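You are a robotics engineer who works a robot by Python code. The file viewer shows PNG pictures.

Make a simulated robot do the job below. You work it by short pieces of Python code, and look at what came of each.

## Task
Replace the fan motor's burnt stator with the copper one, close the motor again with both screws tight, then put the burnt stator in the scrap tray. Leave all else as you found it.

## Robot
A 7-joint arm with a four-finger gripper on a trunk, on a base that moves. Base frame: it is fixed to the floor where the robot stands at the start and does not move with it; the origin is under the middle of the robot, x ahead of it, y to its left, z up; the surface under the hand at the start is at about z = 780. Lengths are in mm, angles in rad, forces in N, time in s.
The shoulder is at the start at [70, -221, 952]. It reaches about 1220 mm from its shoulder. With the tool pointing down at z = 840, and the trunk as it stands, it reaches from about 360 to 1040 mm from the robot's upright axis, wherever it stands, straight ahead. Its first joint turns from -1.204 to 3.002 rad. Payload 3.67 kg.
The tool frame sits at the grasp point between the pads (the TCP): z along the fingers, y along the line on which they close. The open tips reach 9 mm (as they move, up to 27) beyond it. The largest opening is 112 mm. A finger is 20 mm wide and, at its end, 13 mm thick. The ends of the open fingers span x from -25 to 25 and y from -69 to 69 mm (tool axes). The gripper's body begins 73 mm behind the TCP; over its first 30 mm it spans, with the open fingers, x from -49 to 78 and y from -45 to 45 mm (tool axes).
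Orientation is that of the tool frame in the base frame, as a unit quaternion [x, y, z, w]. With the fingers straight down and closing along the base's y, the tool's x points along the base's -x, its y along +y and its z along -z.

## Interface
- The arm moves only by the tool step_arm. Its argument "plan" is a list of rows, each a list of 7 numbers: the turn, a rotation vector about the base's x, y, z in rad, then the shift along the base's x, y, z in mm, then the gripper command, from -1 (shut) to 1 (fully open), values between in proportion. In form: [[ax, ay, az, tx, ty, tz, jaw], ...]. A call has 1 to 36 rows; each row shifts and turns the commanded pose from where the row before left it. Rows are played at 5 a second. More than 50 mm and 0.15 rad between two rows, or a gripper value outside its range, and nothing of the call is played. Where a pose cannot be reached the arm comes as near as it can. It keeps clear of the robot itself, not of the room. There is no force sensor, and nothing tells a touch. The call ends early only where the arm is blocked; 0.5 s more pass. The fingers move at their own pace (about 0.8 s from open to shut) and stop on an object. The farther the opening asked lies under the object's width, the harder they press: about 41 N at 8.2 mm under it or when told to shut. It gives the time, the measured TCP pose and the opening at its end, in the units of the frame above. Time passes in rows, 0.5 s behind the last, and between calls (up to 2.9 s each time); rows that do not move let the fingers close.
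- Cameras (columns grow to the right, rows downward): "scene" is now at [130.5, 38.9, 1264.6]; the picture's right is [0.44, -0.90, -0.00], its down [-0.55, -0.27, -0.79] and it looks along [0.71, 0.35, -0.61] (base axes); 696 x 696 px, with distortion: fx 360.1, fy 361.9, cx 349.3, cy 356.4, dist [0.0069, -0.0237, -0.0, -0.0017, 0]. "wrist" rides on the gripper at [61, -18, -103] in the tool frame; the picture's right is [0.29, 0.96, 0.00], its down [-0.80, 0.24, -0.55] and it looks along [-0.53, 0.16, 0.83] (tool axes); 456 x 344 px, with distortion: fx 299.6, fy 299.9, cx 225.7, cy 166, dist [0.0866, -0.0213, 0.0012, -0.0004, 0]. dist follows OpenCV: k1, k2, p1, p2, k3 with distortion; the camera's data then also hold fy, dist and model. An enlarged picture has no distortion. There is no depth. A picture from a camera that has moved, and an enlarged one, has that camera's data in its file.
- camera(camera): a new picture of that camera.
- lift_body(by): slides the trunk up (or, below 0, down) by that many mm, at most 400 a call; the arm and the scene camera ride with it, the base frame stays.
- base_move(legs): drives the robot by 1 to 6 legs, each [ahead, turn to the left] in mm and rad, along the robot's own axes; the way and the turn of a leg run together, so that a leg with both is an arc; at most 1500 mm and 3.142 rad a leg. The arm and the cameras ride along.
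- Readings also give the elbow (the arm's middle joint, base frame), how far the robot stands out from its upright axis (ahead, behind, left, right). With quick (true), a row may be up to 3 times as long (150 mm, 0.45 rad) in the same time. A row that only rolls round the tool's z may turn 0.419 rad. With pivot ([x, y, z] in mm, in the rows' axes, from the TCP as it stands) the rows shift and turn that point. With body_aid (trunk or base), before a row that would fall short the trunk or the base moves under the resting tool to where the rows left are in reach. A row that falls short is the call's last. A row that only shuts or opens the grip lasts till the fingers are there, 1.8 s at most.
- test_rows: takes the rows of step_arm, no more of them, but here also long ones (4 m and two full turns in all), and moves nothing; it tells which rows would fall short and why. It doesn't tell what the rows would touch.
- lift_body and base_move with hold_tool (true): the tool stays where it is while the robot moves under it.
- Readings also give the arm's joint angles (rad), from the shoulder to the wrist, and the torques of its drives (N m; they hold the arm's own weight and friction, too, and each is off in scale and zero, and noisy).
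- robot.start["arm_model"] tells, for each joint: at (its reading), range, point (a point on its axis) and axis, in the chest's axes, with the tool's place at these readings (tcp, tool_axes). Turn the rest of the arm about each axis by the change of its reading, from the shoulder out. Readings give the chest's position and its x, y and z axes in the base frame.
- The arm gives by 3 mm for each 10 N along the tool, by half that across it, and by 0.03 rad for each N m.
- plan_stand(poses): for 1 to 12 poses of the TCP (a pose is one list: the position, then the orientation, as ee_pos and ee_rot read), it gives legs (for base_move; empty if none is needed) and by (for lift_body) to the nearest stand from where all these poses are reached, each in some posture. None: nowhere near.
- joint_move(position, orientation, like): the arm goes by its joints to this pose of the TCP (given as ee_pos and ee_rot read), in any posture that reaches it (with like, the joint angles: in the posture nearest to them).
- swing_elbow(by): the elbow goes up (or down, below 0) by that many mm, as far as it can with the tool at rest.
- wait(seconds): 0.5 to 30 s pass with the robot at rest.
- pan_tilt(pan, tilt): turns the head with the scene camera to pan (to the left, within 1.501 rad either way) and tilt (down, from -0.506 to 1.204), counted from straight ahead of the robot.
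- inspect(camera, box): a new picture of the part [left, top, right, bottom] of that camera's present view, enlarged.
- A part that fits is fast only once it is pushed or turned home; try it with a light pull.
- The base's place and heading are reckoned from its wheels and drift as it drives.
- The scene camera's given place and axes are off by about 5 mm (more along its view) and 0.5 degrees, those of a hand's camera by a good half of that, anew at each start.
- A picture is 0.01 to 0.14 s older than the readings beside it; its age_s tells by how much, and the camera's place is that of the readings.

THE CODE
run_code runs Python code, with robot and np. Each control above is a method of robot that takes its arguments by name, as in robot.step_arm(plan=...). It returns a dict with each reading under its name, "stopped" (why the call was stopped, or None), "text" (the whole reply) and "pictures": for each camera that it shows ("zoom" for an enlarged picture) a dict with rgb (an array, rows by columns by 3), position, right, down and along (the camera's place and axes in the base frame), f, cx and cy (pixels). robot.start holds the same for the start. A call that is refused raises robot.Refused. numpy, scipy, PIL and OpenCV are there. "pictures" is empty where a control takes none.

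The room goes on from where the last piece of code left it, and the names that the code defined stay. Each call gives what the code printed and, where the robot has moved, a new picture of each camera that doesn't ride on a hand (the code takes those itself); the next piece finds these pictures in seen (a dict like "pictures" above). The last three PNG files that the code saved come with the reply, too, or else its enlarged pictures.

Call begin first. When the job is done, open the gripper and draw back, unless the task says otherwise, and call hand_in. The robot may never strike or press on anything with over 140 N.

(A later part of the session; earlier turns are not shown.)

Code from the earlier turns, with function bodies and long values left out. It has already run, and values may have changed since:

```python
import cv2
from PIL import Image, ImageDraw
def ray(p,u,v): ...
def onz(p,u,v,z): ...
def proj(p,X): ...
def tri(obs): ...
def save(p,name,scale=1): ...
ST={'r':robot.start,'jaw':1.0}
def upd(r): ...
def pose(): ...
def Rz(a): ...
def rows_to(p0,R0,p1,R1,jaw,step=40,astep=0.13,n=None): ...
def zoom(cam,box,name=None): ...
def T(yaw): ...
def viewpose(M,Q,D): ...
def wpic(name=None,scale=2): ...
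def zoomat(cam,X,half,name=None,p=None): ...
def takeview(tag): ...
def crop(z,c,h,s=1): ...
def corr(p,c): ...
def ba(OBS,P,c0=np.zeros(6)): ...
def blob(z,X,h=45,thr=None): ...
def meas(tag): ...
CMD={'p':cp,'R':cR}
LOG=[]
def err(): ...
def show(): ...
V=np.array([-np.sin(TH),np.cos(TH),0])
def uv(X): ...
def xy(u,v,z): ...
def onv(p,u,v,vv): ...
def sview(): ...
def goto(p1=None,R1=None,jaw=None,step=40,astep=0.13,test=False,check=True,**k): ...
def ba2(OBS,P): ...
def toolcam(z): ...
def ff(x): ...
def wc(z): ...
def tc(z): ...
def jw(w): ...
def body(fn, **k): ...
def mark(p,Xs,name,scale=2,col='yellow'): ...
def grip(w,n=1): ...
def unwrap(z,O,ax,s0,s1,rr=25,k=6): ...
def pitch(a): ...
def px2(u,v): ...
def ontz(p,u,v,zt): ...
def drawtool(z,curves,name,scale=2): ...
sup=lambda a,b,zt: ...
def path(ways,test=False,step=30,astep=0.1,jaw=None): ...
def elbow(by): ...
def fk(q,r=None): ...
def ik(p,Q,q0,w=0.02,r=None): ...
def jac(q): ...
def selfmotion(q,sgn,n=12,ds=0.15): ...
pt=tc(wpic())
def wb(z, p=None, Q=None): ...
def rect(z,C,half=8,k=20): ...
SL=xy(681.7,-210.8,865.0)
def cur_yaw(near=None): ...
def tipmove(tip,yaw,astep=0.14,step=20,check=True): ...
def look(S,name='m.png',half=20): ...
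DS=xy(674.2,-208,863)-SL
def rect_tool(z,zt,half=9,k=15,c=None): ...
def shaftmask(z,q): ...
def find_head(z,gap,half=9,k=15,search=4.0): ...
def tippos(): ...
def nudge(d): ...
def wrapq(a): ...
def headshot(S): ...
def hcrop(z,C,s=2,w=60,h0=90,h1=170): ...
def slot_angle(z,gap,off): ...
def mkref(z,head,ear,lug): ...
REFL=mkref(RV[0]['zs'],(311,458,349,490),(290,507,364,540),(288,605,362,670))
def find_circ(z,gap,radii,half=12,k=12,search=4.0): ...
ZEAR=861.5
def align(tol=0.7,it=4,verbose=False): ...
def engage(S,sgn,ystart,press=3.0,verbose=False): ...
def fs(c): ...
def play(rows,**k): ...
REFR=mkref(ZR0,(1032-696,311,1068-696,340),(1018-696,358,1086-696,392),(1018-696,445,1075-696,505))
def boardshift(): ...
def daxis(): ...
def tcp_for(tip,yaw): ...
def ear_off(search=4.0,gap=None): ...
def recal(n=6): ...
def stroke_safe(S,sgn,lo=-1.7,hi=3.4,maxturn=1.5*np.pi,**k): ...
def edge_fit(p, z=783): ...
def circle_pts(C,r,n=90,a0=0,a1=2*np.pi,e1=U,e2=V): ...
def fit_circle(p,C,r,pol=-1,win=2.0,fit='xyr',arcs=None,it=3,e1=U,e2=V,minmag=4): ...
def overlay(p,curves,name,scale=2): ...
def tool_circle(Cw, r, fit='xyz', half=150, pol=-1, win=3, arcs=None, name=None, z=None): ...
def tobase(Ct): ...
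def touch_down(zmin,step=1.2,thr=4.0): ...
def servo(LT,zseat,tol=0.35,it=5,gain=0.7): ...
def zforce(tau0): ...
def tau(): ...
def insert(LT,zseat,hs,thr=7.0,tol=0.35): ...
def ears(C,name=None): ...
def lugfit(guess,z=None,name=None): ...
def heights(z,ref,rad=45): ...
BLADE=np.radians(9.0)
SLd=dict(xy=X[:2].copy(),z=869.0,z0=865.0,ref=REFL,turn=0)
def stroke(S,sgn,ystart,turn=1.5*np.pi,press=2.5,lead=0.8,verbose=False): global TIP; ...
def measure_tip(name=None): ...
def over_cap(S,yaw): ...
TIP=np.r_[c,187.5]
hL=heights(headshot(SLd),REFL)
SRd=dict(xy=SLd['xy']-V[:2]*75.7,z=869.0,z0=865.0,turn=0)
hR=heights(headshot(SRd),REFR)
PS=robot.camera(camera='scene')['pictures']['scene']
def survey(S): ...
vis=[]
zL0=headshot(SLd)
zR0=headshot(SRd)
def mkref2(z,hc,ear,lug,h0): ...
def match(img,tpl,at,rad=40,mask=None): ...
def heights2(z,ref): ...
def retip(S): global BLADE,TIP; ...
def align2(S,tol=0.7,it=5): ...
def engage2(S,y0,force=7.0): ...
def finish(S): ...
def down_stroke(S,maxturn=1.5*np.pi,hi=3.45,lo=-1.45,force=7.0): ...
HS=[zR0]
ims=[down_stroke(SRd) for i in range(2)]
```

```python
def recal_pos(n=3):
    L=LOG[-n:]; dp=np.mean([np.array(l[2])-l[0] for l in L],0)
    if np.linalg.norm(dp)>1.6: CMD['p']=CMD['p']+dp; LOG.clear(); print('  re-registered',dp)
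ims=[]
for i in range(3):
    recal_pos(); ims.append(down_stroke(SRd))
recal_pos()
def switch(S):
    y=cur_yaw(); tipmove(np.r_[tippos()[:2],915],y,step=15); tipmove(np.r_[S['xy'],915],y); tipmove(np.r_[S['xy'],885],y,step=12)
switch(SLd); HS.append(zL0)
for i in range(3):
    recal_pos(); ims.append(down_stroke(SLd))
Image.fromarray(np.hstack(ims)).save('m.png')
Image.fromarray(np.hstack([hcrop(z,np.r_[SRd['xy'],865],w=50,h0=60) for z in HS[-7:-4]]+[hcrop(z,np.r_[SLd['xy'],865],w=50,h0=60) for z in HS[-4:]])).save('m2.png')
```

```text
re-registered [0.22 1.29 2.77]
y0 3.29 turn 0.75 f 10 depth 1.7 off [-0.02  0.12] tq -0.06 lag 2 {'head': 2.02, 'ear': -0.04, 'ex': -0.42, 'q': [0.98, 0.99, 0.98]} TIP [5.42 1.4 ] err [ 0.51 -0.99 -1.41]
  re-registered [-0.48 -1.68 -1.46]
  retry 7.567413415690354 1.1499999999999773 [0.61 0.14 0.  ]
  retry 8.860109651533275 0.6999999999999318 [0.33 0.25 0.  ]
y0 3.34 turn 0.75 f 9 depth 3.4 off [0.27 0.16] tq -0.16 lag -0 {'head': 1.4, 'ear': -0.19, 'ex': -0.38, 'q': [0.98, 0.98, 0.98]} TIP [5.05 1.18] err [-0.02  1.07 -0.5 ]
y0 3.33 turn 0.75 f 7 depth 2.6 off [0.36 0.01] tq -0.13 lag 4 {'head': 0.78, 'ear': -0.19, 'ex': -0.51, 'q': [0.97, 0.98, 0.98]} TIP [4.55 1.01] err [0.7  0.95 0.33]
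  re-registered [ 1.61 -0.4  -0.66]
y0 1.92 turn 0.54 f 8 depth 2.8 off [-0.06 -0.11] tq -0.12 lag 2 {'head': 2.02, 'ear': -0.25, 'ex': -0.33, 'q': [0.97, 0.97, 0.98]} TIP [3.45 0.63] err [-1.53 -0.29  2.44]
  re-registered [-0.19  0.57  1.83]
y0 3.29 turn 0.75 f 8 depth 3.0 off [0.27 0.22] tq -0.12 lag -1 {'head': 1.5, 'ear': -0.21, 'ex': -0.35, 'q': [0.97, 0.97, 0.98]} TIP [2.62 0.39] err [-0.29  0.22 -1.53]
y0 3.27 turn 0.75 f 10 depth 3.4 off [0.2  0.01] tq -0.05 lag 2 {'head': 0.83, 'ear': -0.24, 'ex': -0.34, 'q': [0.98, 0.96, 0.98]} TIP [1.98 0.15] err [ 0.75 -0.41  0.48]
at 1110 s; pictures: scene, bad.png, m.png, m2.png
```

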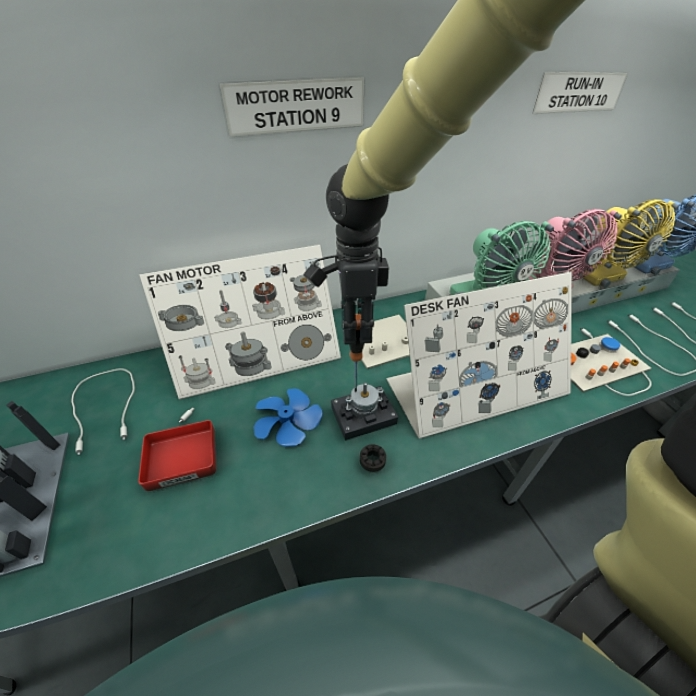

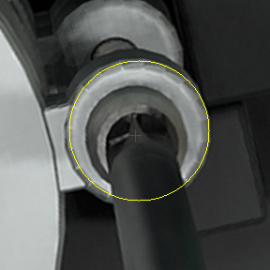

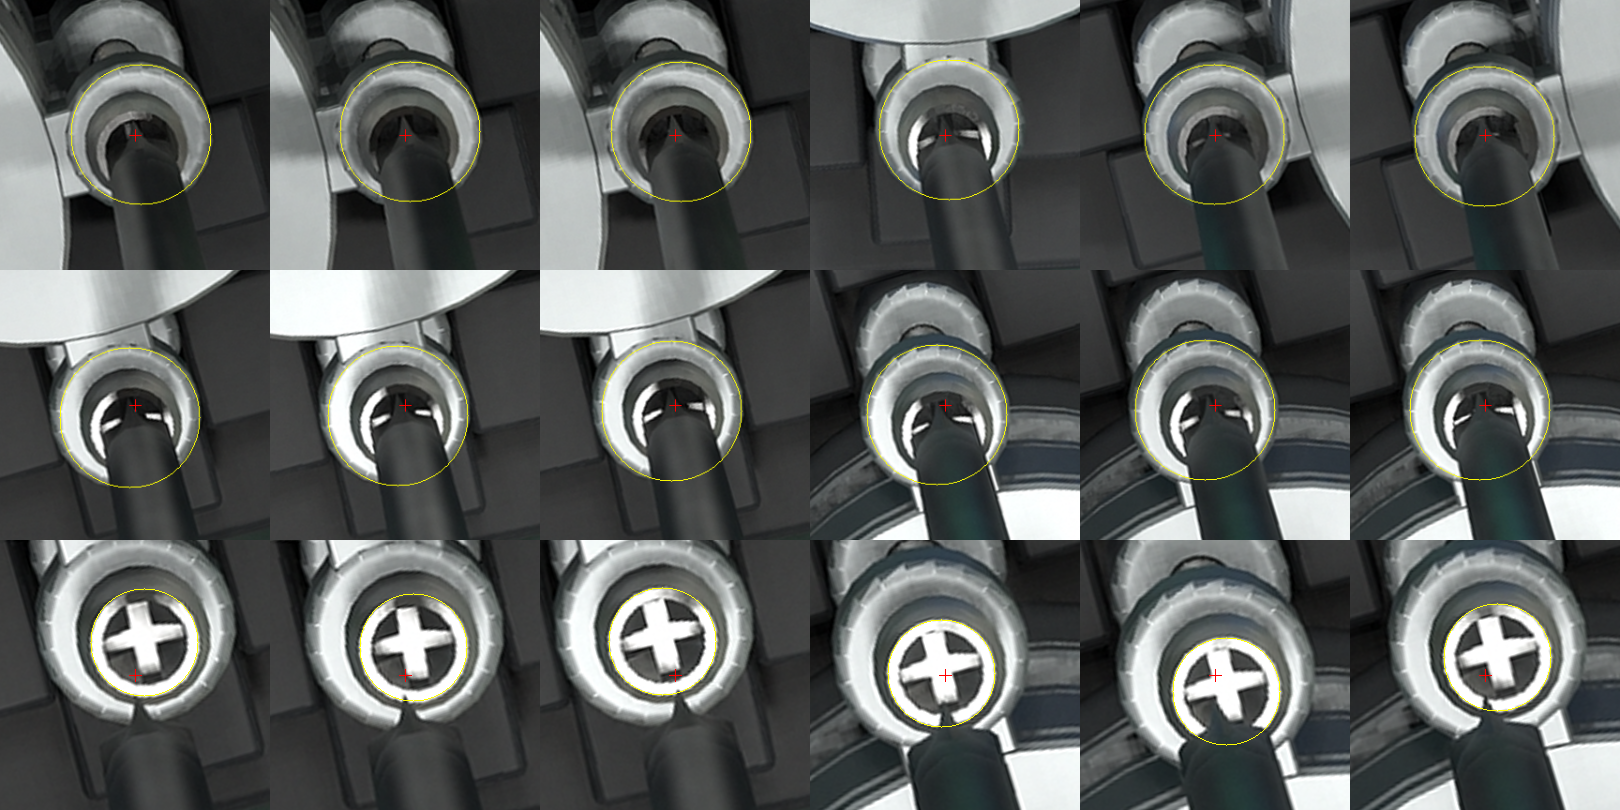

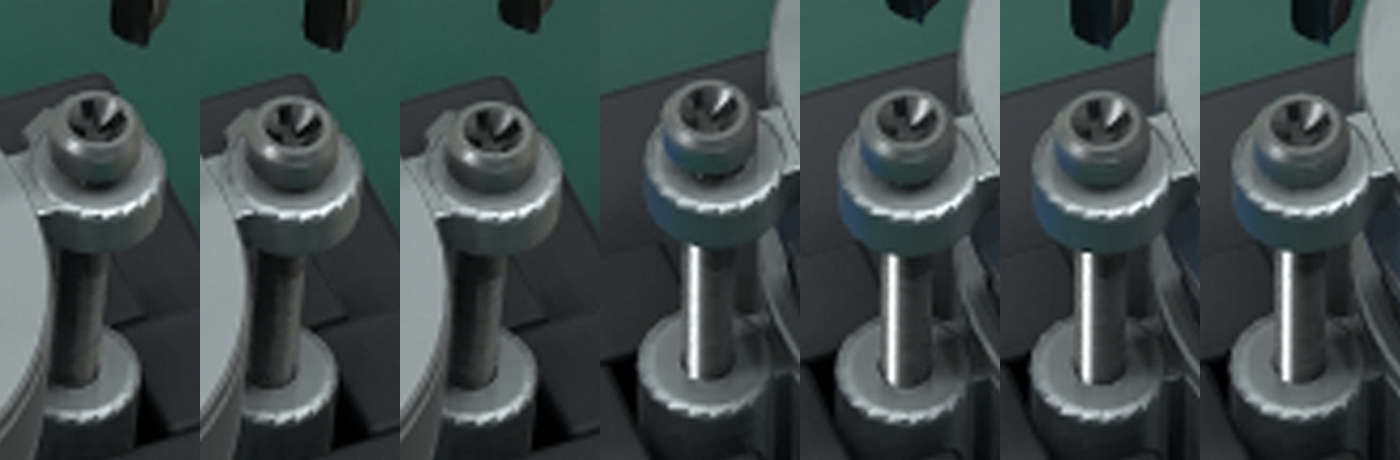

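```python
import inspect as _i
print({k:v for k,v in SLd.items() if k!='ref'}); print({k:v for k,v in SRd.items() if k!='ref'})
print(tippos(),cur_yaw(),TIP,BLADE)
show()
```

```text
{'xy': array([713.17,  68.1 ]), 'z': 865.83, 'z0': 865.0, 'turn': np.float64(-35.20129208180687), 'slot': np.float64(-1.3961203408674514), ('d', -1): array([0.61, 3.9 ]), 'h': {'head': 0.83, 'ear': -0.24, 'ex': -0.34, 'q': [0.98, 0.96, 0.98]}, 're': array([ 0.32, -0.13,  0.  ])}
{'xy': array([741.9 ,  -2.81]), 'z': 865.78, 'z0': 865.0, 'turn': -23.471148575128552, 'slot': np.float64(-1.3120186819390152), 're': array([-0.02,  0.42,  0.  ]), 'h': {'head': 0.78, 'ear': -0.19, 'ex': -0.51, 'q': [0.97, 0.98, 0.98]}}
[719.59  53.53 877.01] -1.4373878011449452 [  1.98   0.15 187.5 ] 0.20085688375418514
t 1110.1 cmd [ 719.75   54.41 1064.52] err [ 0.75 -0.41  0.48] mrad [ -0.   3. -15.] w 31.4 
  q [2.751, 0.244, 0.178, 2.131, -0.473, -0.719, 2.281] tau [31.77, -6.72, 4.86, -10.91, -0.09, 0.08, -0.09] elbow [479.2, -178.6, 1632.3] chest z 1177.4
at 1110 s; pictures: none, as the robot has not moved
```

```python
recal_pos()
v=down_stroke(SLd,maxturn=0.6*2*np.pi,force=8.0)
Image.fromarray(v).save('a.png'); show()
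```

```text
y0 3.32 turn 0.60 f 12 depth 5.2 off [ 0.14 -0.07] tq -0.01 lag 0 {'head': 0.4, 'ear': -0.22, 'ex': -0.35, 'q': [0.97, 0.97, 0.98]} TIP [2.08 0.18] err [ 0.38 -1.24  1.69]
t 1131.3 cmd [ 716.92   52.34 1064.51] err [ 0.38 -1.24  1.69] mrad [ -1.  -3. -23.] w 31.4 
  q [2.695, 0.487, 0.353, 2.147, -0.819, -0.864, 1.609] tau [31.3, -12.13, 10.26, -10.26, 0.07, -0.05, -0.13] elbow [526.6, -276.7, 1580.0] chest z 1177.6
at 1131 s; pictures: scene, a.png
```

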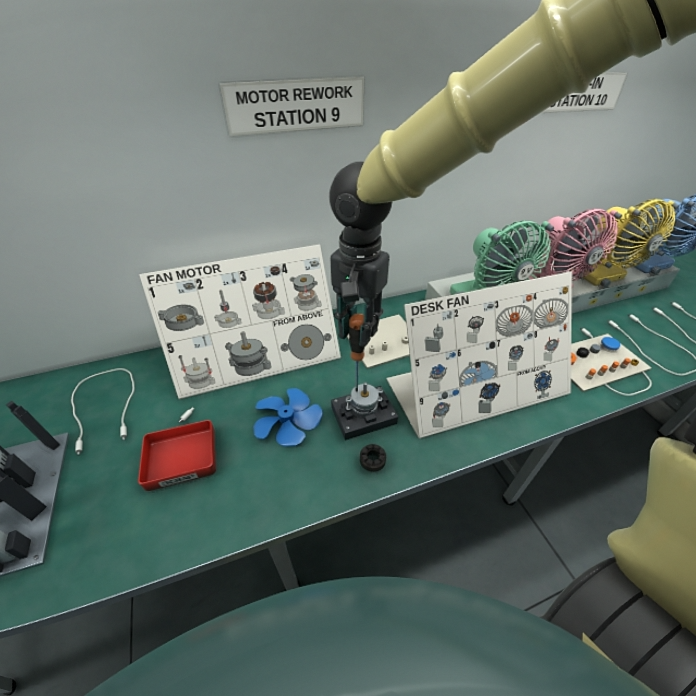

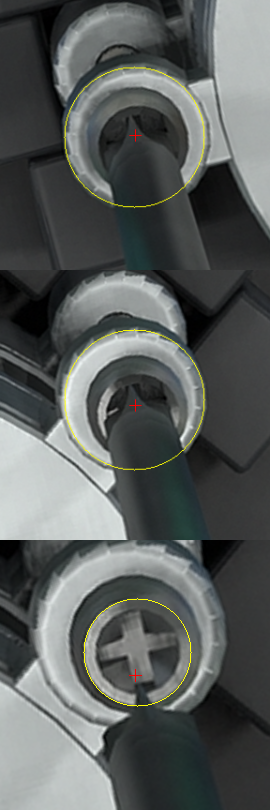

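```python
switch(SRd); recal_pos()
v=down_stroke(SRd,maxturn=0.6*2*np.pi,force=8.0)
Image.fromarray(v).save('a.png'); show(); print(SRd['slot'],SLd['slot'])
```

```text
re-registered [-0.47  0.17  3.39]
  retry 8.867328442717946 0.10000000000002274 [0.5  0.38 0.  ]
  retry 10.15989148714013 0.7999999999999545 [0.36 0.26 0.  ]
  retry 10.48952098848635 1.1000000000000227 [0.5  0.38 0.  ]
Traceback (most recent call last):
  File "code120", line 2, in <module>
    v=down_stroke(SRd,maxturn=0.6*2*np.pi,force=8.0)
  File "code116", line 61, in down_stroke
    e=engage2(S,y0,force); tp=tippos(); dz=-0.8*turn/(2*np.pi)
  File "code116", line 49, in engage2
    raise RuntimeError('not seated')
RuntimeError: not seated
at 1158 s; pictures: scene, bad.png
```

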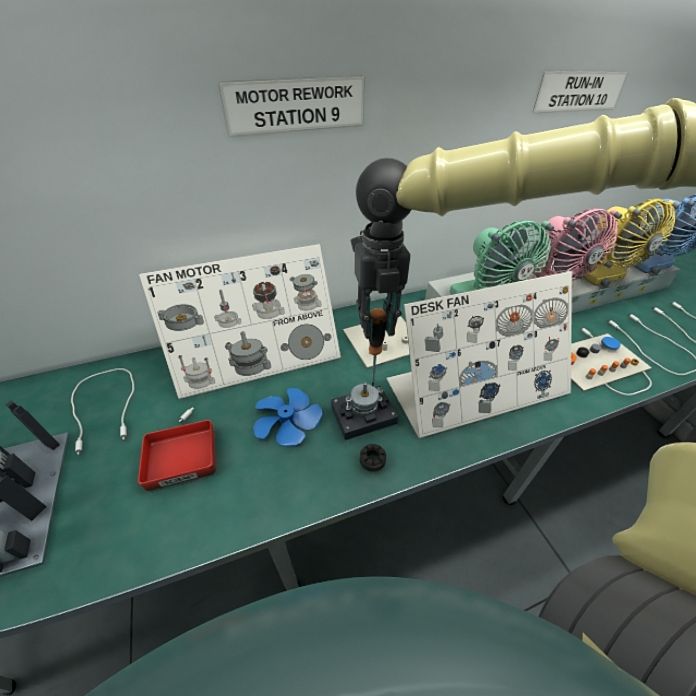

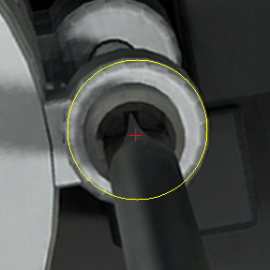

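```python
show()
for l in LOG[-22:]:
    print(np.round(l[0],1), np.round(np.array(l[2])-l[0],1))
print(tippos(),cur_yaw(),TIP,BLADE)
```

```text
t 1158.4 cmd [ 738.42   15.5  1064.51] err [ 1.18  1.2  -1.01] mrad [ -2.   4. -24.] w 31.4 
  q [2.381, 0.93, 0.822, 2.119, -1.19, -1.311, -2.037] tau [32.2, -17.34, 17.25, -5.92, 0.2, 0.26, -0.02] elbow [602.8, -426.6, 1397.8] chest z 1176.4
[ 741.7   -1.5 1056.8] [ 0.1  0.8 -2.2]
[ 741.8   -2.2 1056.8] [-0.3  0.9 -2.2]
[ 741.3   -2.6 1056.8] [ 0.2 -0.3 -1.6]
[ 741.3   -2.6 1049.3] [-0.6  0.8  2. ]
[ 741.3   -2.6 1063.3] [-0.7 -0.4 -2.7]
[ 738.4   15.5 1065.5] [-0.8 -0.8 -0.5]
[ 738.4   15.5 1064.5] [ 0.2  0.  -2.9]
[ 742.1   -2.8 1063.3] [-1.3 -0.9 -0.5]
[ 742.1   -2.8 1056.8] [-1.2 -0.6 -2.8]
[ 742.1   -1.3 1056.8] [-0.9 -0.1 -2.4]
[ 742.1   -1.3 1049.3] [-0.9 -1.9  0.6]
[ 742.1   -1.3 1063.3] [-1.2  0.  -1.6]
[ 738.4   15.5 1065.5] [-3.1  0.7 -1.6]
[ 738.4   15.5 1064.5] [-1.2  0.5 -0.7]
[ 742.1   -2.8 1063.3] [-0.3 -0.9 -2.6]
[ 742.1   -2.8 1056.8] [ 0.  -0.2 -0.9]
[ 742.1   -1.7 1056.8] [ 1.4  1.6 -1.9]
[ 741.7   -2.7 1056.8] [-0.   0.9 -1.1]
[ 741.7   -2.7 1049.3] [0.5 1.  1.4]
[ 741.7   -2.7 1063.3] [-0.2  0.9 -1.4]
[ 738.4   15.5 1065.5] [-0.8  1.2 -1.2]
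[ 738.4   15.5 1064.5] [ 1.2  1.2 -1. ]
[738.34  15.47 877.  ] 3.4003842998944673 [  2.18   0.23 187.5 ] 0.2012298109945786
at 1158 s; pictures: none, as the robot has not moved
```

```python
CMD['p']=CMD['p']+[0,0,-1.7]; LOG.clear()
v=down_stroke(SRd,maxturn=0.6*2*np.pi,force=8.0)
Image.fromarray(v).save('a.png'); show(); print(SRd['slot'],SLd['slot'])
```

```text
y0 3.40 turn 0.60 f 9 depth 3.2 off [0.2  0.22] tq -0.15 lag 0 {'head': 0.27, 'ear': -0.23, 'ex': -0.47, 'q': [0.98, 0.99, 0.98]} TIP [3.22 0.45] err [0.18 1.18 1.79]
t 1172.4 cmd [ 731.42   15.92 1064.51] err [0.18 1.18 1.79] mrad [ -3.   5. -19.] w 31.4 
  q [2.693, 0.599, 0.354, 2.143, -0.911, -0.935, 1.531] tau [30.76, -14.58, 11.75, -9.29, 0.02, 0.17, -0.12] elbow [531.5, -329.3, 1554.1] chest z 1177.0
-0.36485845276550033 -0.44538747156100866
at 1172 s; pictures: scene, a.png
```

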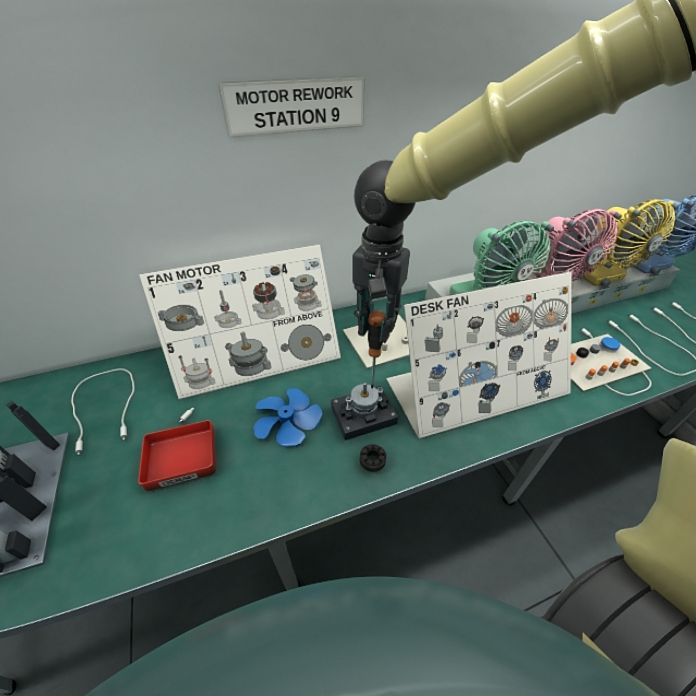

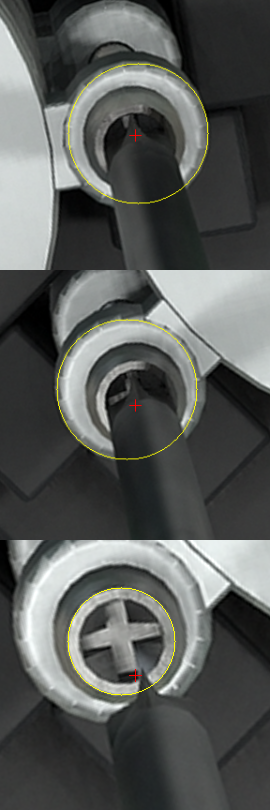

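```python
def creep(S,n,step=0.2,thr=0.3,base6=-0.08):
    out=[]
    for i in range(n):
        y=cur_yaw()-step
        if y<-1.47: print('range end'); break
        tp=tippos(); tipmove(np.r_[0.7*tp[:2]+0.3*S['xy'],tp[2]-0.8*step/(2*np.pi)],y,astep=0.11,check=False)
        S['turn']-=step
        e=err(); t=tau()[6]; print(f"  yaw {y:.2f} tq {t:.2f} errz {e[0][2]:.1f} yawerr {e[1][2]:.0f} w {ST['r'].get('gripper opening', '')}")
        out.append(t)
        if t-base6>thr: break
    return out
print([k for k in ST['r'].keys()])
S=SRd; y0=3.45-(3.45-S['slot'])%(np.pi/2); print(y0)
e=engage2(S,y0,11.0); print(e['f'],e['depth'],e['off'],e['base'])
o=creep(S,12,0.22,thr=0.22)
vis1=ear_off(5,gap=S['z']-4-ZEAR)[2]
Image.fromarray(np.vstack([e['vis'],vis1])).save('a.png'); show()
```

```text
['stopped', 'text', 't', 'ee_pos', 'ee_rot', 'gripper_width', 'joint angles', 'joint torques', 'elbow', "joints allow a turn about the tool's z of", 'trunk travel left (down, up)', 'robot x, y, heading', 'stands out', 'chest position', 'chest axes', 'head pan, tilt', 'pictures']
2.7767342008242926
13.940831211009833 3.0 [ 0.62 -0.04  0.  ] [ 31.51 -18.38  17.    -5.45  -0.02   0.02  -0.03]
  yaw 2.56 tq -0.20 errz 6.4 yawerr -23 w 
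  yaw 2.34 tq -0.08 errz 6.5 yawerr -22 w 
  yaw 2.12 tq -0.12 errz 5.2 yawerr -21 w 
  yaw 1.90 tq -0.13 errz 5.2 yawerr -22 w 
  yaw 1.68 tq -0.07 errz 5.9 yawerr -20 w 
  yaw 1.46 tq -0.19 errz 6.4 yawerr -23 w 
  yaw 1.24 tq -0.26 errz 6.3 yawerr -24 w 
  yaw 1.02 tq -0.21 errz 6.3 yawerr -18 w 
  yaw 0.80 tq -0.02 errz 6.2 yawerr -19 w 
  yaw 0.58 tq -0.12 errz 5.5 yawerr -20 w 
  yaw 0.36 tq -0.13 errz 5.5 yawerr -21 w 
  yaw 0.14 tq -0.02 errz 5.0 yawerr -19 w 
t 1193.0 cmd [ 741.65   -2.79 1044.06] err [0.05 0.29 5.04] mrad [ -3.   1. -19.] w 31.4 
  q [2.628, 0.744, 0.435, 2.145, -1.066, -1.026, 1.098] tau [25.76, -16.91, 9.8, -5.09, -0.1, 0.33, -0.02] elbow [556.6, -380.5, 1499.9] chest z 1175.6
at 1193 s; pictures: scene, a.png
```

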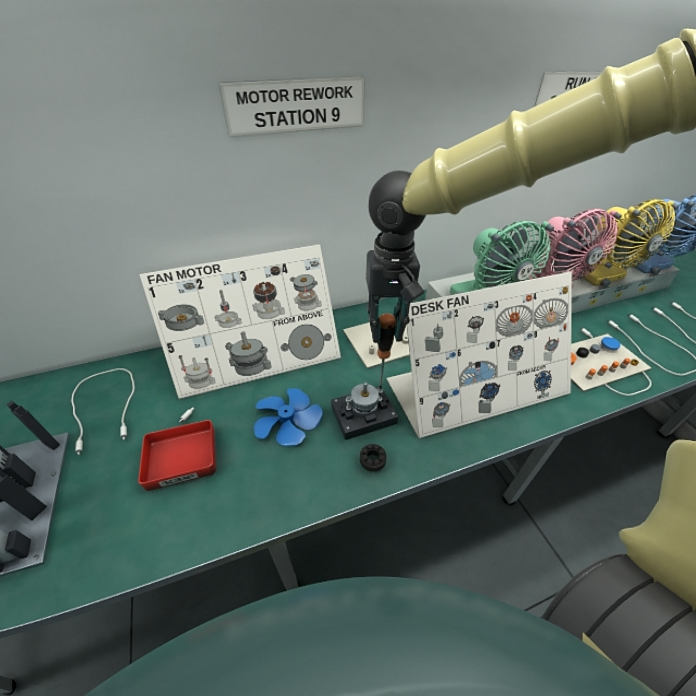

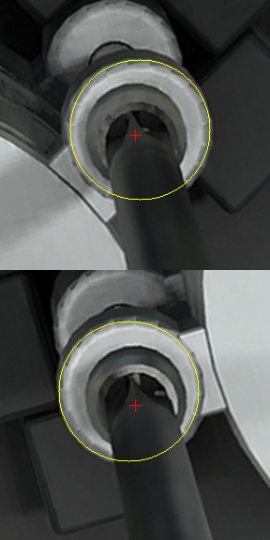

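```python
def tq(n=3):
    v=[tau()[6]]
    for i in range(n-1):
        r=upd(robot.wait(seconds=0.5)); v.append(tau()[6])
    return np.array(v)
def creep(S,n,step=0.2,thr=0.3,base6=-0.1,nrd=3):
    out=[]
    for i in range(n):
        y=cur_yaw()-step
        if y<-1.47: print('range end'); break
        tp=tippos(); tipmove(np.r_[0.7*tp[:2]+0.3*S['xy'],tp[2]-0.8*step/(2*np.pi)],y,astep=0.11,check=False)
        S['turn']-=step
        t=tq(nrd); e=err(); print(f"  yaw {y:.2f} tq {t} mean {t.mean():.2f} errz {e[0][2]:.1f} yawerr {e[1][2]:.0f} w {ST['r']['gripper_width']}")
        out.append(t.mean())
        if t.mean()-base6>thr: break
    return out
o=creep(S,7,0.2,thr=0.2)
vis1=ear_off(5,gap=S['z']-4-ZEAR)[2]
Image.fromarray(vis1).save('a.png'); show()
```

```text
yaw -0.06 tq [-0.15 -0.17 -0.11] mean -0.14 errz 5.1 yawerr -19 w 31.4
  yaw -0.26 tq [-0.01  0.03 -0.08] mean -0.02 errz 5.1 yawerr -22 w 31.4
  yaw -0.46 tq [-0.19 -0.03 -0.06] mean -0.09 errz 6.0 yawerr -22 w 31.4
  yaw -0.66 tq [-0.17 -0.09 -0.01] mean -0.09 errz 5.9 yawerr -22 w 31.4
  yaw -0.86 tq [-0.09 -0.04 -0.08] mean -0.07 errz 4.8 yawerr -21 w 31.4
  yaw -1.06 tq [-0.01 -0.15 -0.03] mean -0.06 errz 6.3 yawerr -19 w 31.4
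  yaw -1.26 tq [-0.18 -0.08 -0.08] mean -0.11 errz 6.0 yawerr -17 w 31.4
t 1207.4 cmd [ 741.86   -2.53 1043.88] err [-0.26  1.33  6.02] mrad [  1.  -1. -17.] w 31.4 
  q [2.717, 0.494, 0.218, 2.136, -0.803, -0.822, 2.286] tau [26.3, -12.66, 6.81, -7.44, 0.02, 0.3, -0.08] elbow [517.4, -289.0, 1582.6] chest z 1177.8
at 1207 s; pictures: scene, a.png
```

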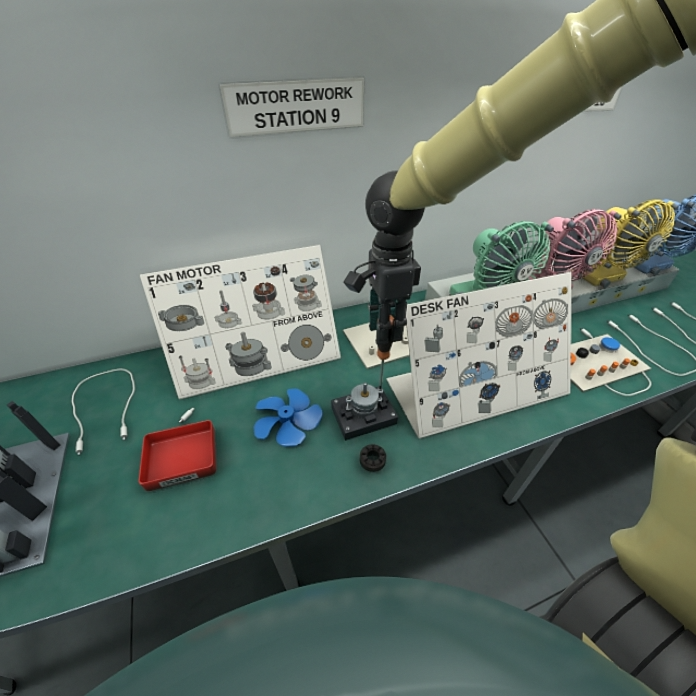

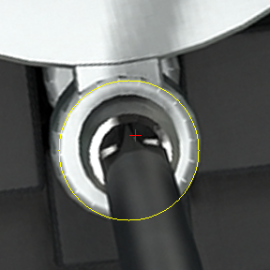

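```python
h,lag,sv=finish(S); print(h,np.degrees(lag),S['slot'],TIP)
Image.fromarray(sv['vis']).save('a.png')
Image.fromarray(np.hstack([hcrop(z,np.r_[S['xy'],858]) for z in HS[-3:]])).save('b.png'); show()
```

```text
{'head': -0.21, 'ear': -0.05, 'ex': -0.32, 'q': [0.97, 0.98, 0.98]} -0.31829069960364936 -1.2683065694960636 [  2.25   0.15 187.5 ]
t 1210.3 cmd [ 733.75   18.18 1064.53] err [0.25 0.42 1.17] mrad [  1.  -1. -17.] w 31.4 
  q [2.73, 0.473, 0.257, 2.133, -0.77, -0.846, 2.3] tau [30.87, -12.72, 8.82, -10.67, 0.0, 0.13, -0.16] elbow [512.4, -279.9, 1590.4] chest z 1177.2
at 1210 s; pictures: scene, a.png, b.png
```

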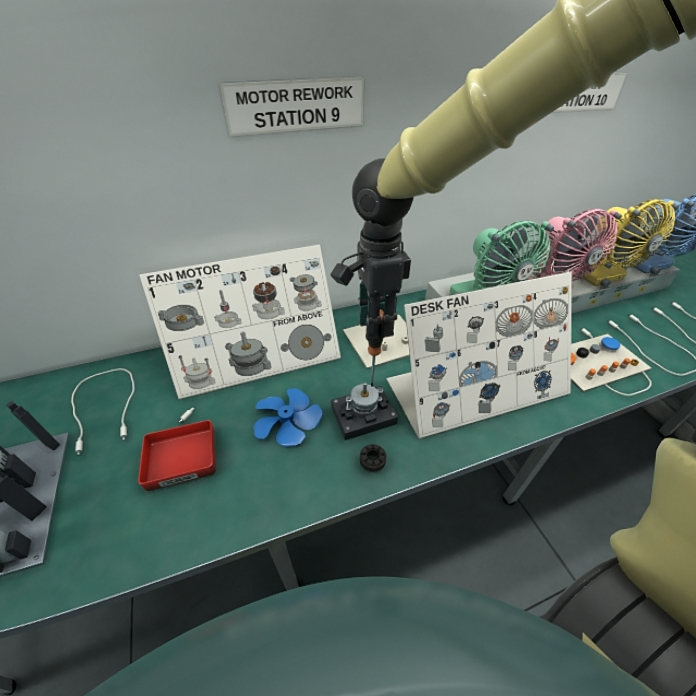

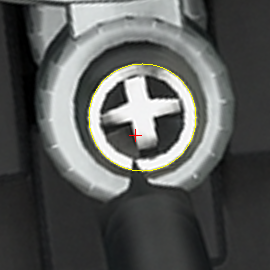

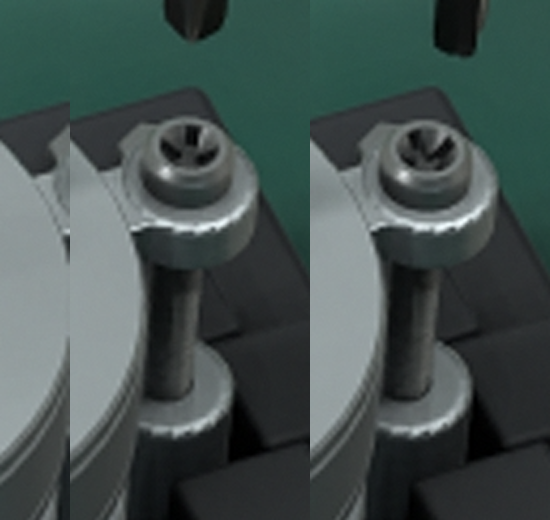

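```python
switch(SLd); S=SLd
print([np.round(np.array(l[2])-l[0],1) for l in LOG[-6:]])
y0=3.45-(3.45-S['slot'])%(np.pi/2); print(y0)
e=engage2(S,y0,10.0); print(e['f'],e['depth'],e['off'],e['base'])
o=creep(S,12,0.33,thr=0.2,nrd=2)
vis1=ear_off(5,gap=S['z']-4-ZEAR)[2]
Image.fromarray(np.vstack([e['vis'],vis1])).save('a.png'); show()
```

```text
[array([-0.6,  0. ,  2.2]), array([0.7, 1.8, 1.4]), array([0.3, 0.4, 1.2]), array([-0.7, -0.7,  1.5]), array([-1.9, -0.6,  0.6]), array([-0.8,  1.7,  3.2])]
2.6962051820287845
12.168932465363547 5.0 [ 0.34 -0.08  0.  ] [ 34.3  -12.82  16.84  -6.31   0.11   0.03  -0.12]
  yaw 2.37 tq [-0.12 -0.13] mean -0.12 errz 7.6 yawerr -21 w 31.4
  yaw 2.04 tq [-0.17 -0.06] mean -0.12 errz 7.7 yawerr -23 w 31.4
  yaw 1.71 tq [-0.14 -0.11] mean -0.12 errz 9.3 yawerr -19 w 31.4
  yaw 1.38 tq [-0.1  -0.11] mean -0.11 errz 7.2 yawerr -26 w 31.4
  yaw 1.05 tq [-0.07 -0.06] mean -0.07 errz 7.7 yawerr -20 w 31.4
  yaw 0.72 tq [-0.15 -0.11] mean -0.13 errz 7.7 yawerr -20 w 31.4
  yaw 0.39 tq [-0.03 -0.08] mean -0.06 errz 7.5 yawerr -22 w 31.4
  yaw 0.06 tq [-0.13 -0.05] mean -0.09 errz 8.7 yawerr -22 w 31.4
  yaw -0.27 tq [-0.1  -0.07] mean -0.09 errz 7.2 yawerr -23 w 31.4
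  yaw -0.60 tq [-0.03 -0.03] mean -0.03 errz 6.9 yawerr -20 w 31.4
  yaw -0.93 tq [-0.08 -0.09] mean -0.08 errz 7.8 yawerr -22 w 31.4
  yaw -1.26 tq [-0.05  0.  ] mean -0.03 errz 7.9 yawerr -20 w 31.4
t 1244.9 cmd [ 713.16   68.29 1041.81] err [-1.46 -0.09  7.89] mrad [  2.  -2. -20.] w 31.4 
  q [2.655, 0.443, 0.367, 2.145, -0.813, -0.824, 2.443] tau [27.29, -10.8, 6.51, -7.15, -0.01, 0.13, 0.0] elbow [540.2, -250.6, 1583.8] chest z 1177.3
at 1245 s; pictures: scene, a.png
```

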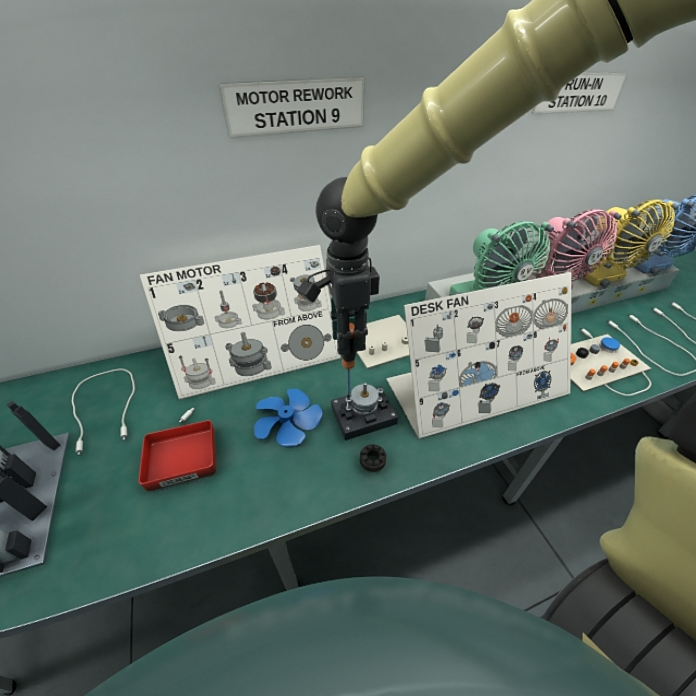

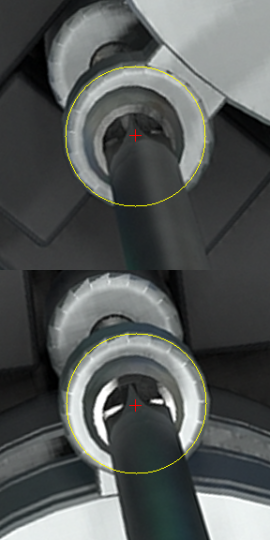

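```python
h,lag,sv=finish(S); print(h,np.degrees(lag),S['slot'],TIP)
y0=3.45-(3.45-S['slot'])%(np.pi/2); print(y0)
e=engage2(S,y0,10.0); print(e['f'],e['depth'],e['off'],e['base'])
o=creep(S,16,0.2,thr=0.2,nrd=3)
vis1=ear_off(5,gap=S['z']-4-ZEAR)[2]
Image.fromarray(np.vstack([sv['vis'],e['vis'],vis1])).save('a.png'); show()
```

```text
{'head': -0.13, 'ear': 0.42, 'ex': -0.46, 'q': [0.96, 0.94, 0.98]} 0.7563983545285655 -1.2505155532425911 [  2.28   0.14 187.5 ]
1.8910771003472018
12.065956516501448 5.349999999999909 [ 0.74 -0.24  0.  ] [ 33.46 -13.57  16.51  -6.45   0.04   0.02  -0.1 ]
  yaw 1.69 tq [-0.07 -0.05 -0.01] mean -0.04 errz 7.5 yawerr -21 w 31.4
  yaw 1.49 tq [-0.11 -0.02 -0.05] mean -0.06 errz 7.8 yawerr -19 w 31.4
  yaw 1.29 tq [ 0.03  0.07 -0.06] mean 0.01 errz 7.5 yawerr -21 w 31.4
  yaw 1.09 tq [-0.03  0.05 -0.05] mean -0.01 errz 8.5 yawerr -16 w 31.4
  yaw 0.89 tq [-0.05  0.07 -0.04] mean -0.01 errz 7.9 yawerr -20 w 31.4
  yaw 0.69 tq [-0.06  0.01  0.02] mean -0.01 errz 8.0 yawerr -20 w 31.4
  yaw 0.49 tq [ 0.06 -0.05  0.04] mean 0.02 errz 6.6 yawerr -19 w 31.4
  yaw 0.29 tq [ 0.02 -0.02 -0.01] mean -0.00 errz 7.3 yawerr -20 w 31.4
  yaw 0.09 tq [ 0.01 -0.03  0.02] mean 0.00 errz 7.2 yawerr -15 w 31.4
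  yaw -0.11 tq [-0.06  0.    0.  ] mean -0.02 errz 8.1 yawerr -19 w 31.4
  yaw -0.31 tq [0.03 0.01 0.  ] mean 0.01 errz 8.1 yawerr -16 w 31.4
  yaw -0.51 tq [ 0.06  0.01 -0.07] mean -0.00 errz 8.1 yawerr -21 w 31.4
  yaw -0.71 tq [0.12 0.1  0.  ] mean 0.07 errz 7.9 yawerr -17 w 31.4
  yaw -0.91 tq [-0.07 -0.02 -0.03] mean -0.04 errz 8.0 yawerr -25 w 31.4
  yaw -1.11 tq [0.03 0.08 0.06] mean 0.06 errz 8.7 yawerr -23 w 31.4
  yaw -1.31 tq [0.09 0.11 0.11] mean 0.10 errz 8.6 yawerr -17 w 31.4
t 1285.8 cmd [ 713.13   68.3  1041.38] err [-0.63  1.5   8.62] mrad [  3.  -5. -17.] w 31.4 
  q [2.651, 0.454, 0.375, 2.143, -0.824, -0.836, 2.492] tau [25.67, -9.59, 5.99, -6.16, 0.03, -0.11, 0.11] elbow [538.0, -257.4, 1574.6] chest z 1175.4
at 1286 s; pictures: scene, a.png
```

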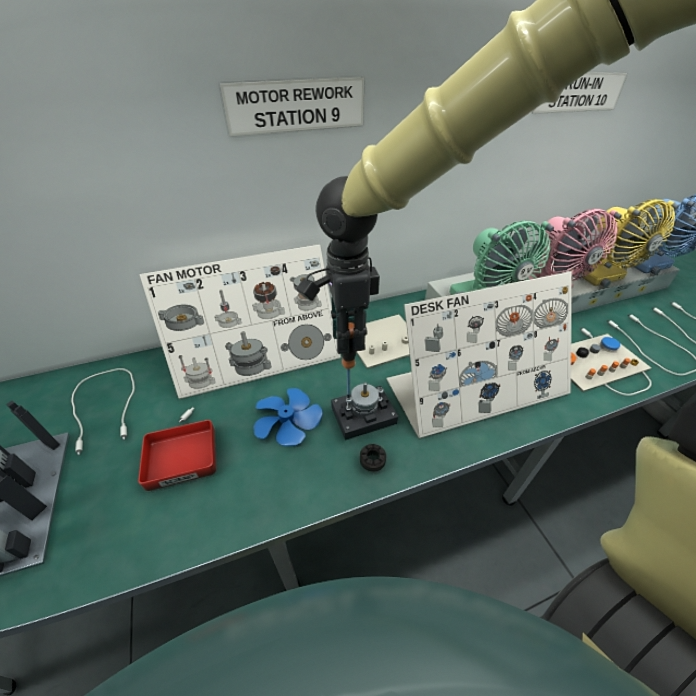

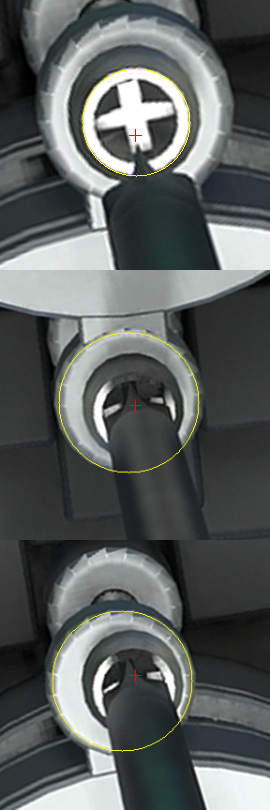

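```python
h,lag,sv=finish(S); print(h,np.degrees(lag),S['slot'],TIP)
switch(SRd); S=SRd
print('R before',heights2(headshot(S),S['ref']))
y0=3.45-(3.45-S['slot'])%(np.pi/2); print(y0)
e=engage2(S,y0,10.0); print(e['f'],e['depth'],e['off'],e['base'])
o=creep(S,16,0.2,thr=0.25,nrd=3)
vis1=ear_off(5,gap=S['z']-4-ZEAR)[2]
Image.fromarray(np.vstack([sv['vis'],e['vis'],vis1])).save('a.png'); show()
```

```text
Traceback (most recent call last):
  File "code128", line 1, in <module>
    h,lag,sv=finish(S); print(h,np.degrees(lag),S['slot'],TIP)
             ~~~~~~^^^
  File "code116", line 57, in finish
    retip(S)
    ~~~~~^^^
  File "code116", line 29, in retip
    if not ok: Image.fromarray(vis).save('bad.png'); raise RuntimeError(f'tip unclear {dbg}')
                                                     ^^^^^^^^^^^^^^^^^^^^^^^^^^^^^^^^^^^^^^^^
RuntimeError: tip unclear (np.float64(17.733333333333334), np.float64(0.0))
at 1289 s; pictures: scene, bad.png
```

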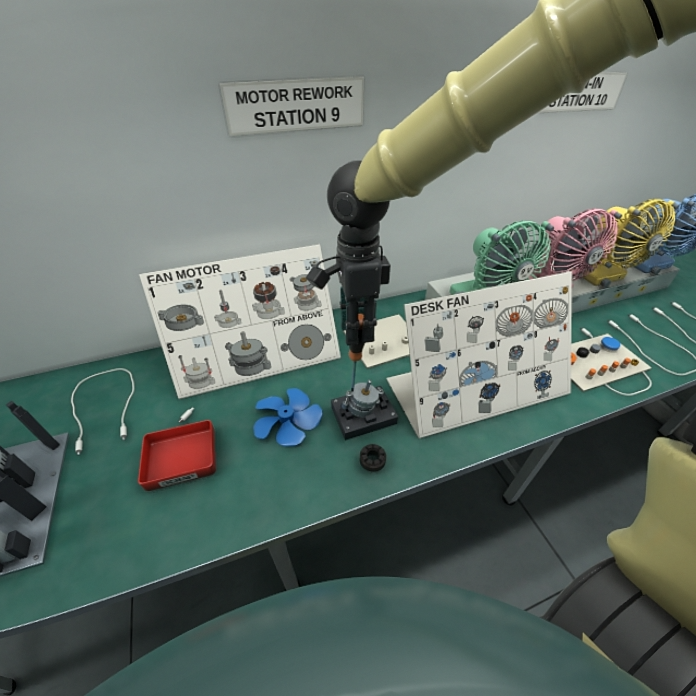

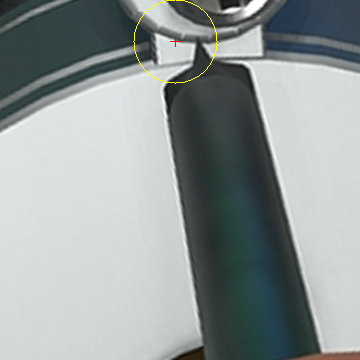

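```python
show()
z=zoomat('scene',np.r_[0.5*(SLd['xy']+SRd['xy']),850],75,'a.png',p=PS)
w=wpic('b.png')
Image.fromarray(HS[-1]['rgb']).save('c.png')
print(SLd['h'])
```

```text
t 1289.1 cmd [ 719.26   54.29 1064.51] err [-1.36 -1.59  2.09] mrad [  2.   1. -24.] w 31.4 
  q [2.69, 0.487, 0.361, 2.14, -0.812, -0.878, 2.463] tau [31.91, -11.24, 9.78, -9.95, 0.02, 0.19, -0.11] elbow [527.5, -276.7, 1579.3] chest z 1175.6
{'head': 1.24, 'ear': -0.46, 'ex': -2.01, 'q': [0.27, 0.08, 0.52]}
at 1289 s; pictures: a.png, b.png, c.png
```

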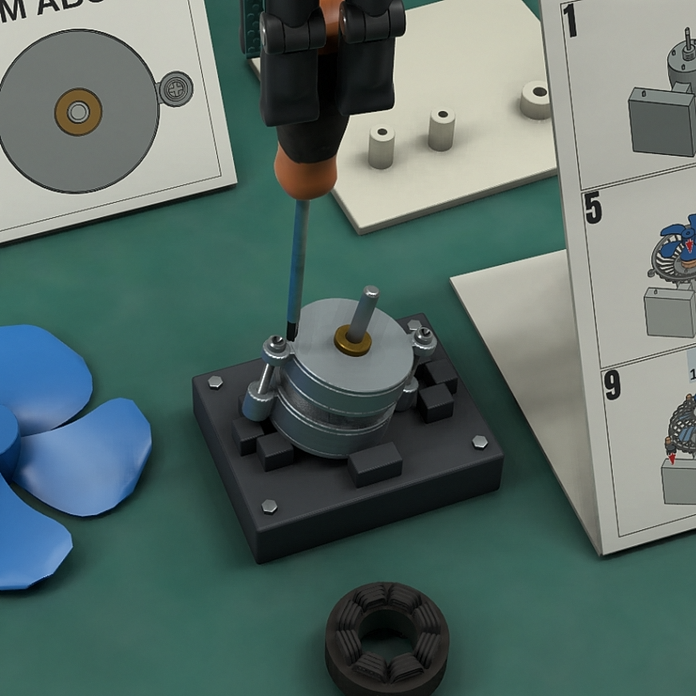

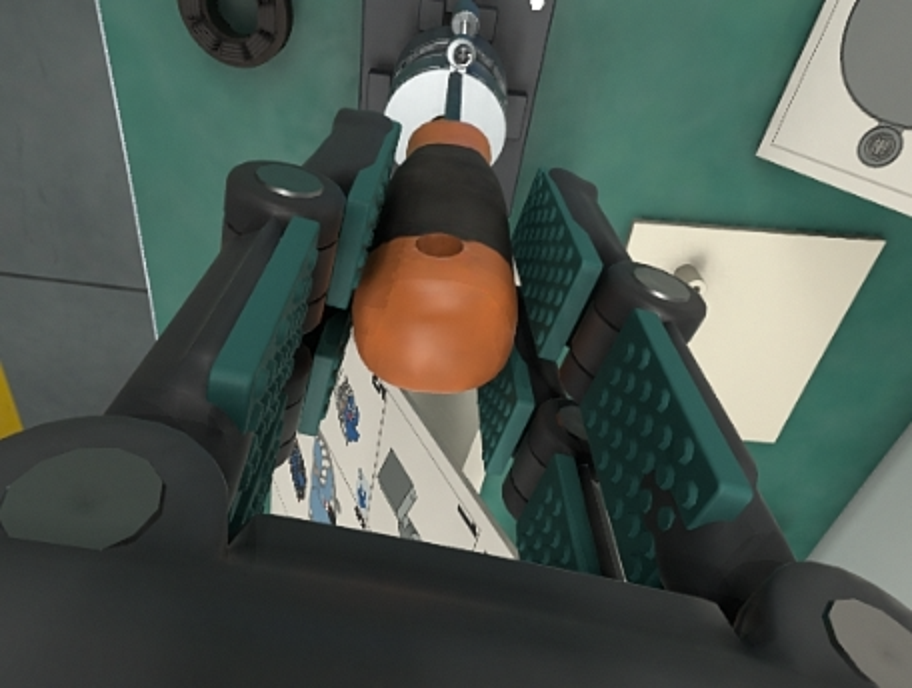

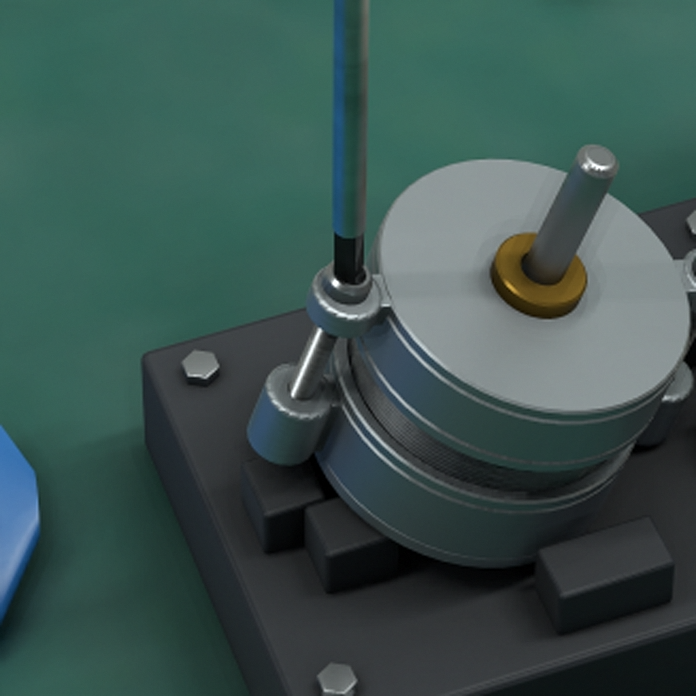

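```python
C=np.r_[0.5*(SLd['xy']+SRd['xy']),845]
z=zoomat('scene',C,32,'a.png',p=PS)
z2=zoomat('wrist',TIP+[0,0,20],70,'b.png',p=pt)
print(tau(), zforce(np.array([31.5,-11.5,9.8,-10.2,0,0,-0.1])))
```

```text
[ 31.91 -11.24   9.78  -9.95   0.02   0.19  -0.11] -0.3414007304053243
at 1289 s; pictures: a.png, b.png
```

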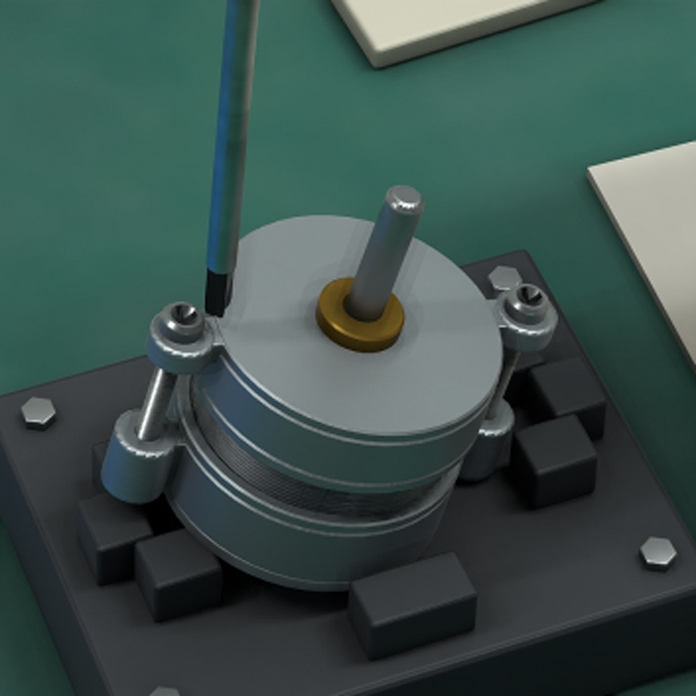

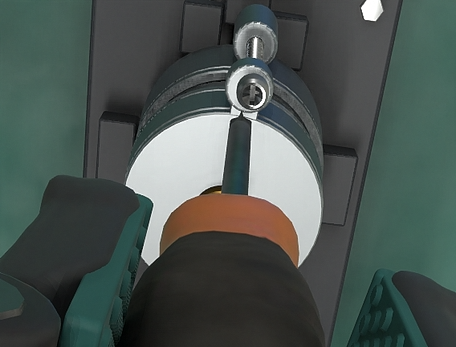

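```python
Z_T0=z
y=cur_yaw(); tipmove(np.r_[tippos()[:2],883],y,step=2); 
z=zoomat('scene',C,32,'a.png',p=PS)
tipmove(np.r_[tippos()[:2],920],y,step=8)
z=zoomat('scene',C,32,'b.png',p=PS); show()
```

```text
t 1291.4 cmd [ 719.26   54.29 1107.51] err [-0.46 -0.89  2.49] mrad [  2.   1. -24.] w 31.4 
  q [2.738, 0.51, 0.389, 2.11, -0.77, -0.965, 2.435] tau [29.54, -12.96, 10.29, -10.83, -0.08, 0.17, 0.03] elbow [510.7, -292.1, 1590.2] chest z 1177.1
at 1291 s; pictures: scene, a.png, b.png
```

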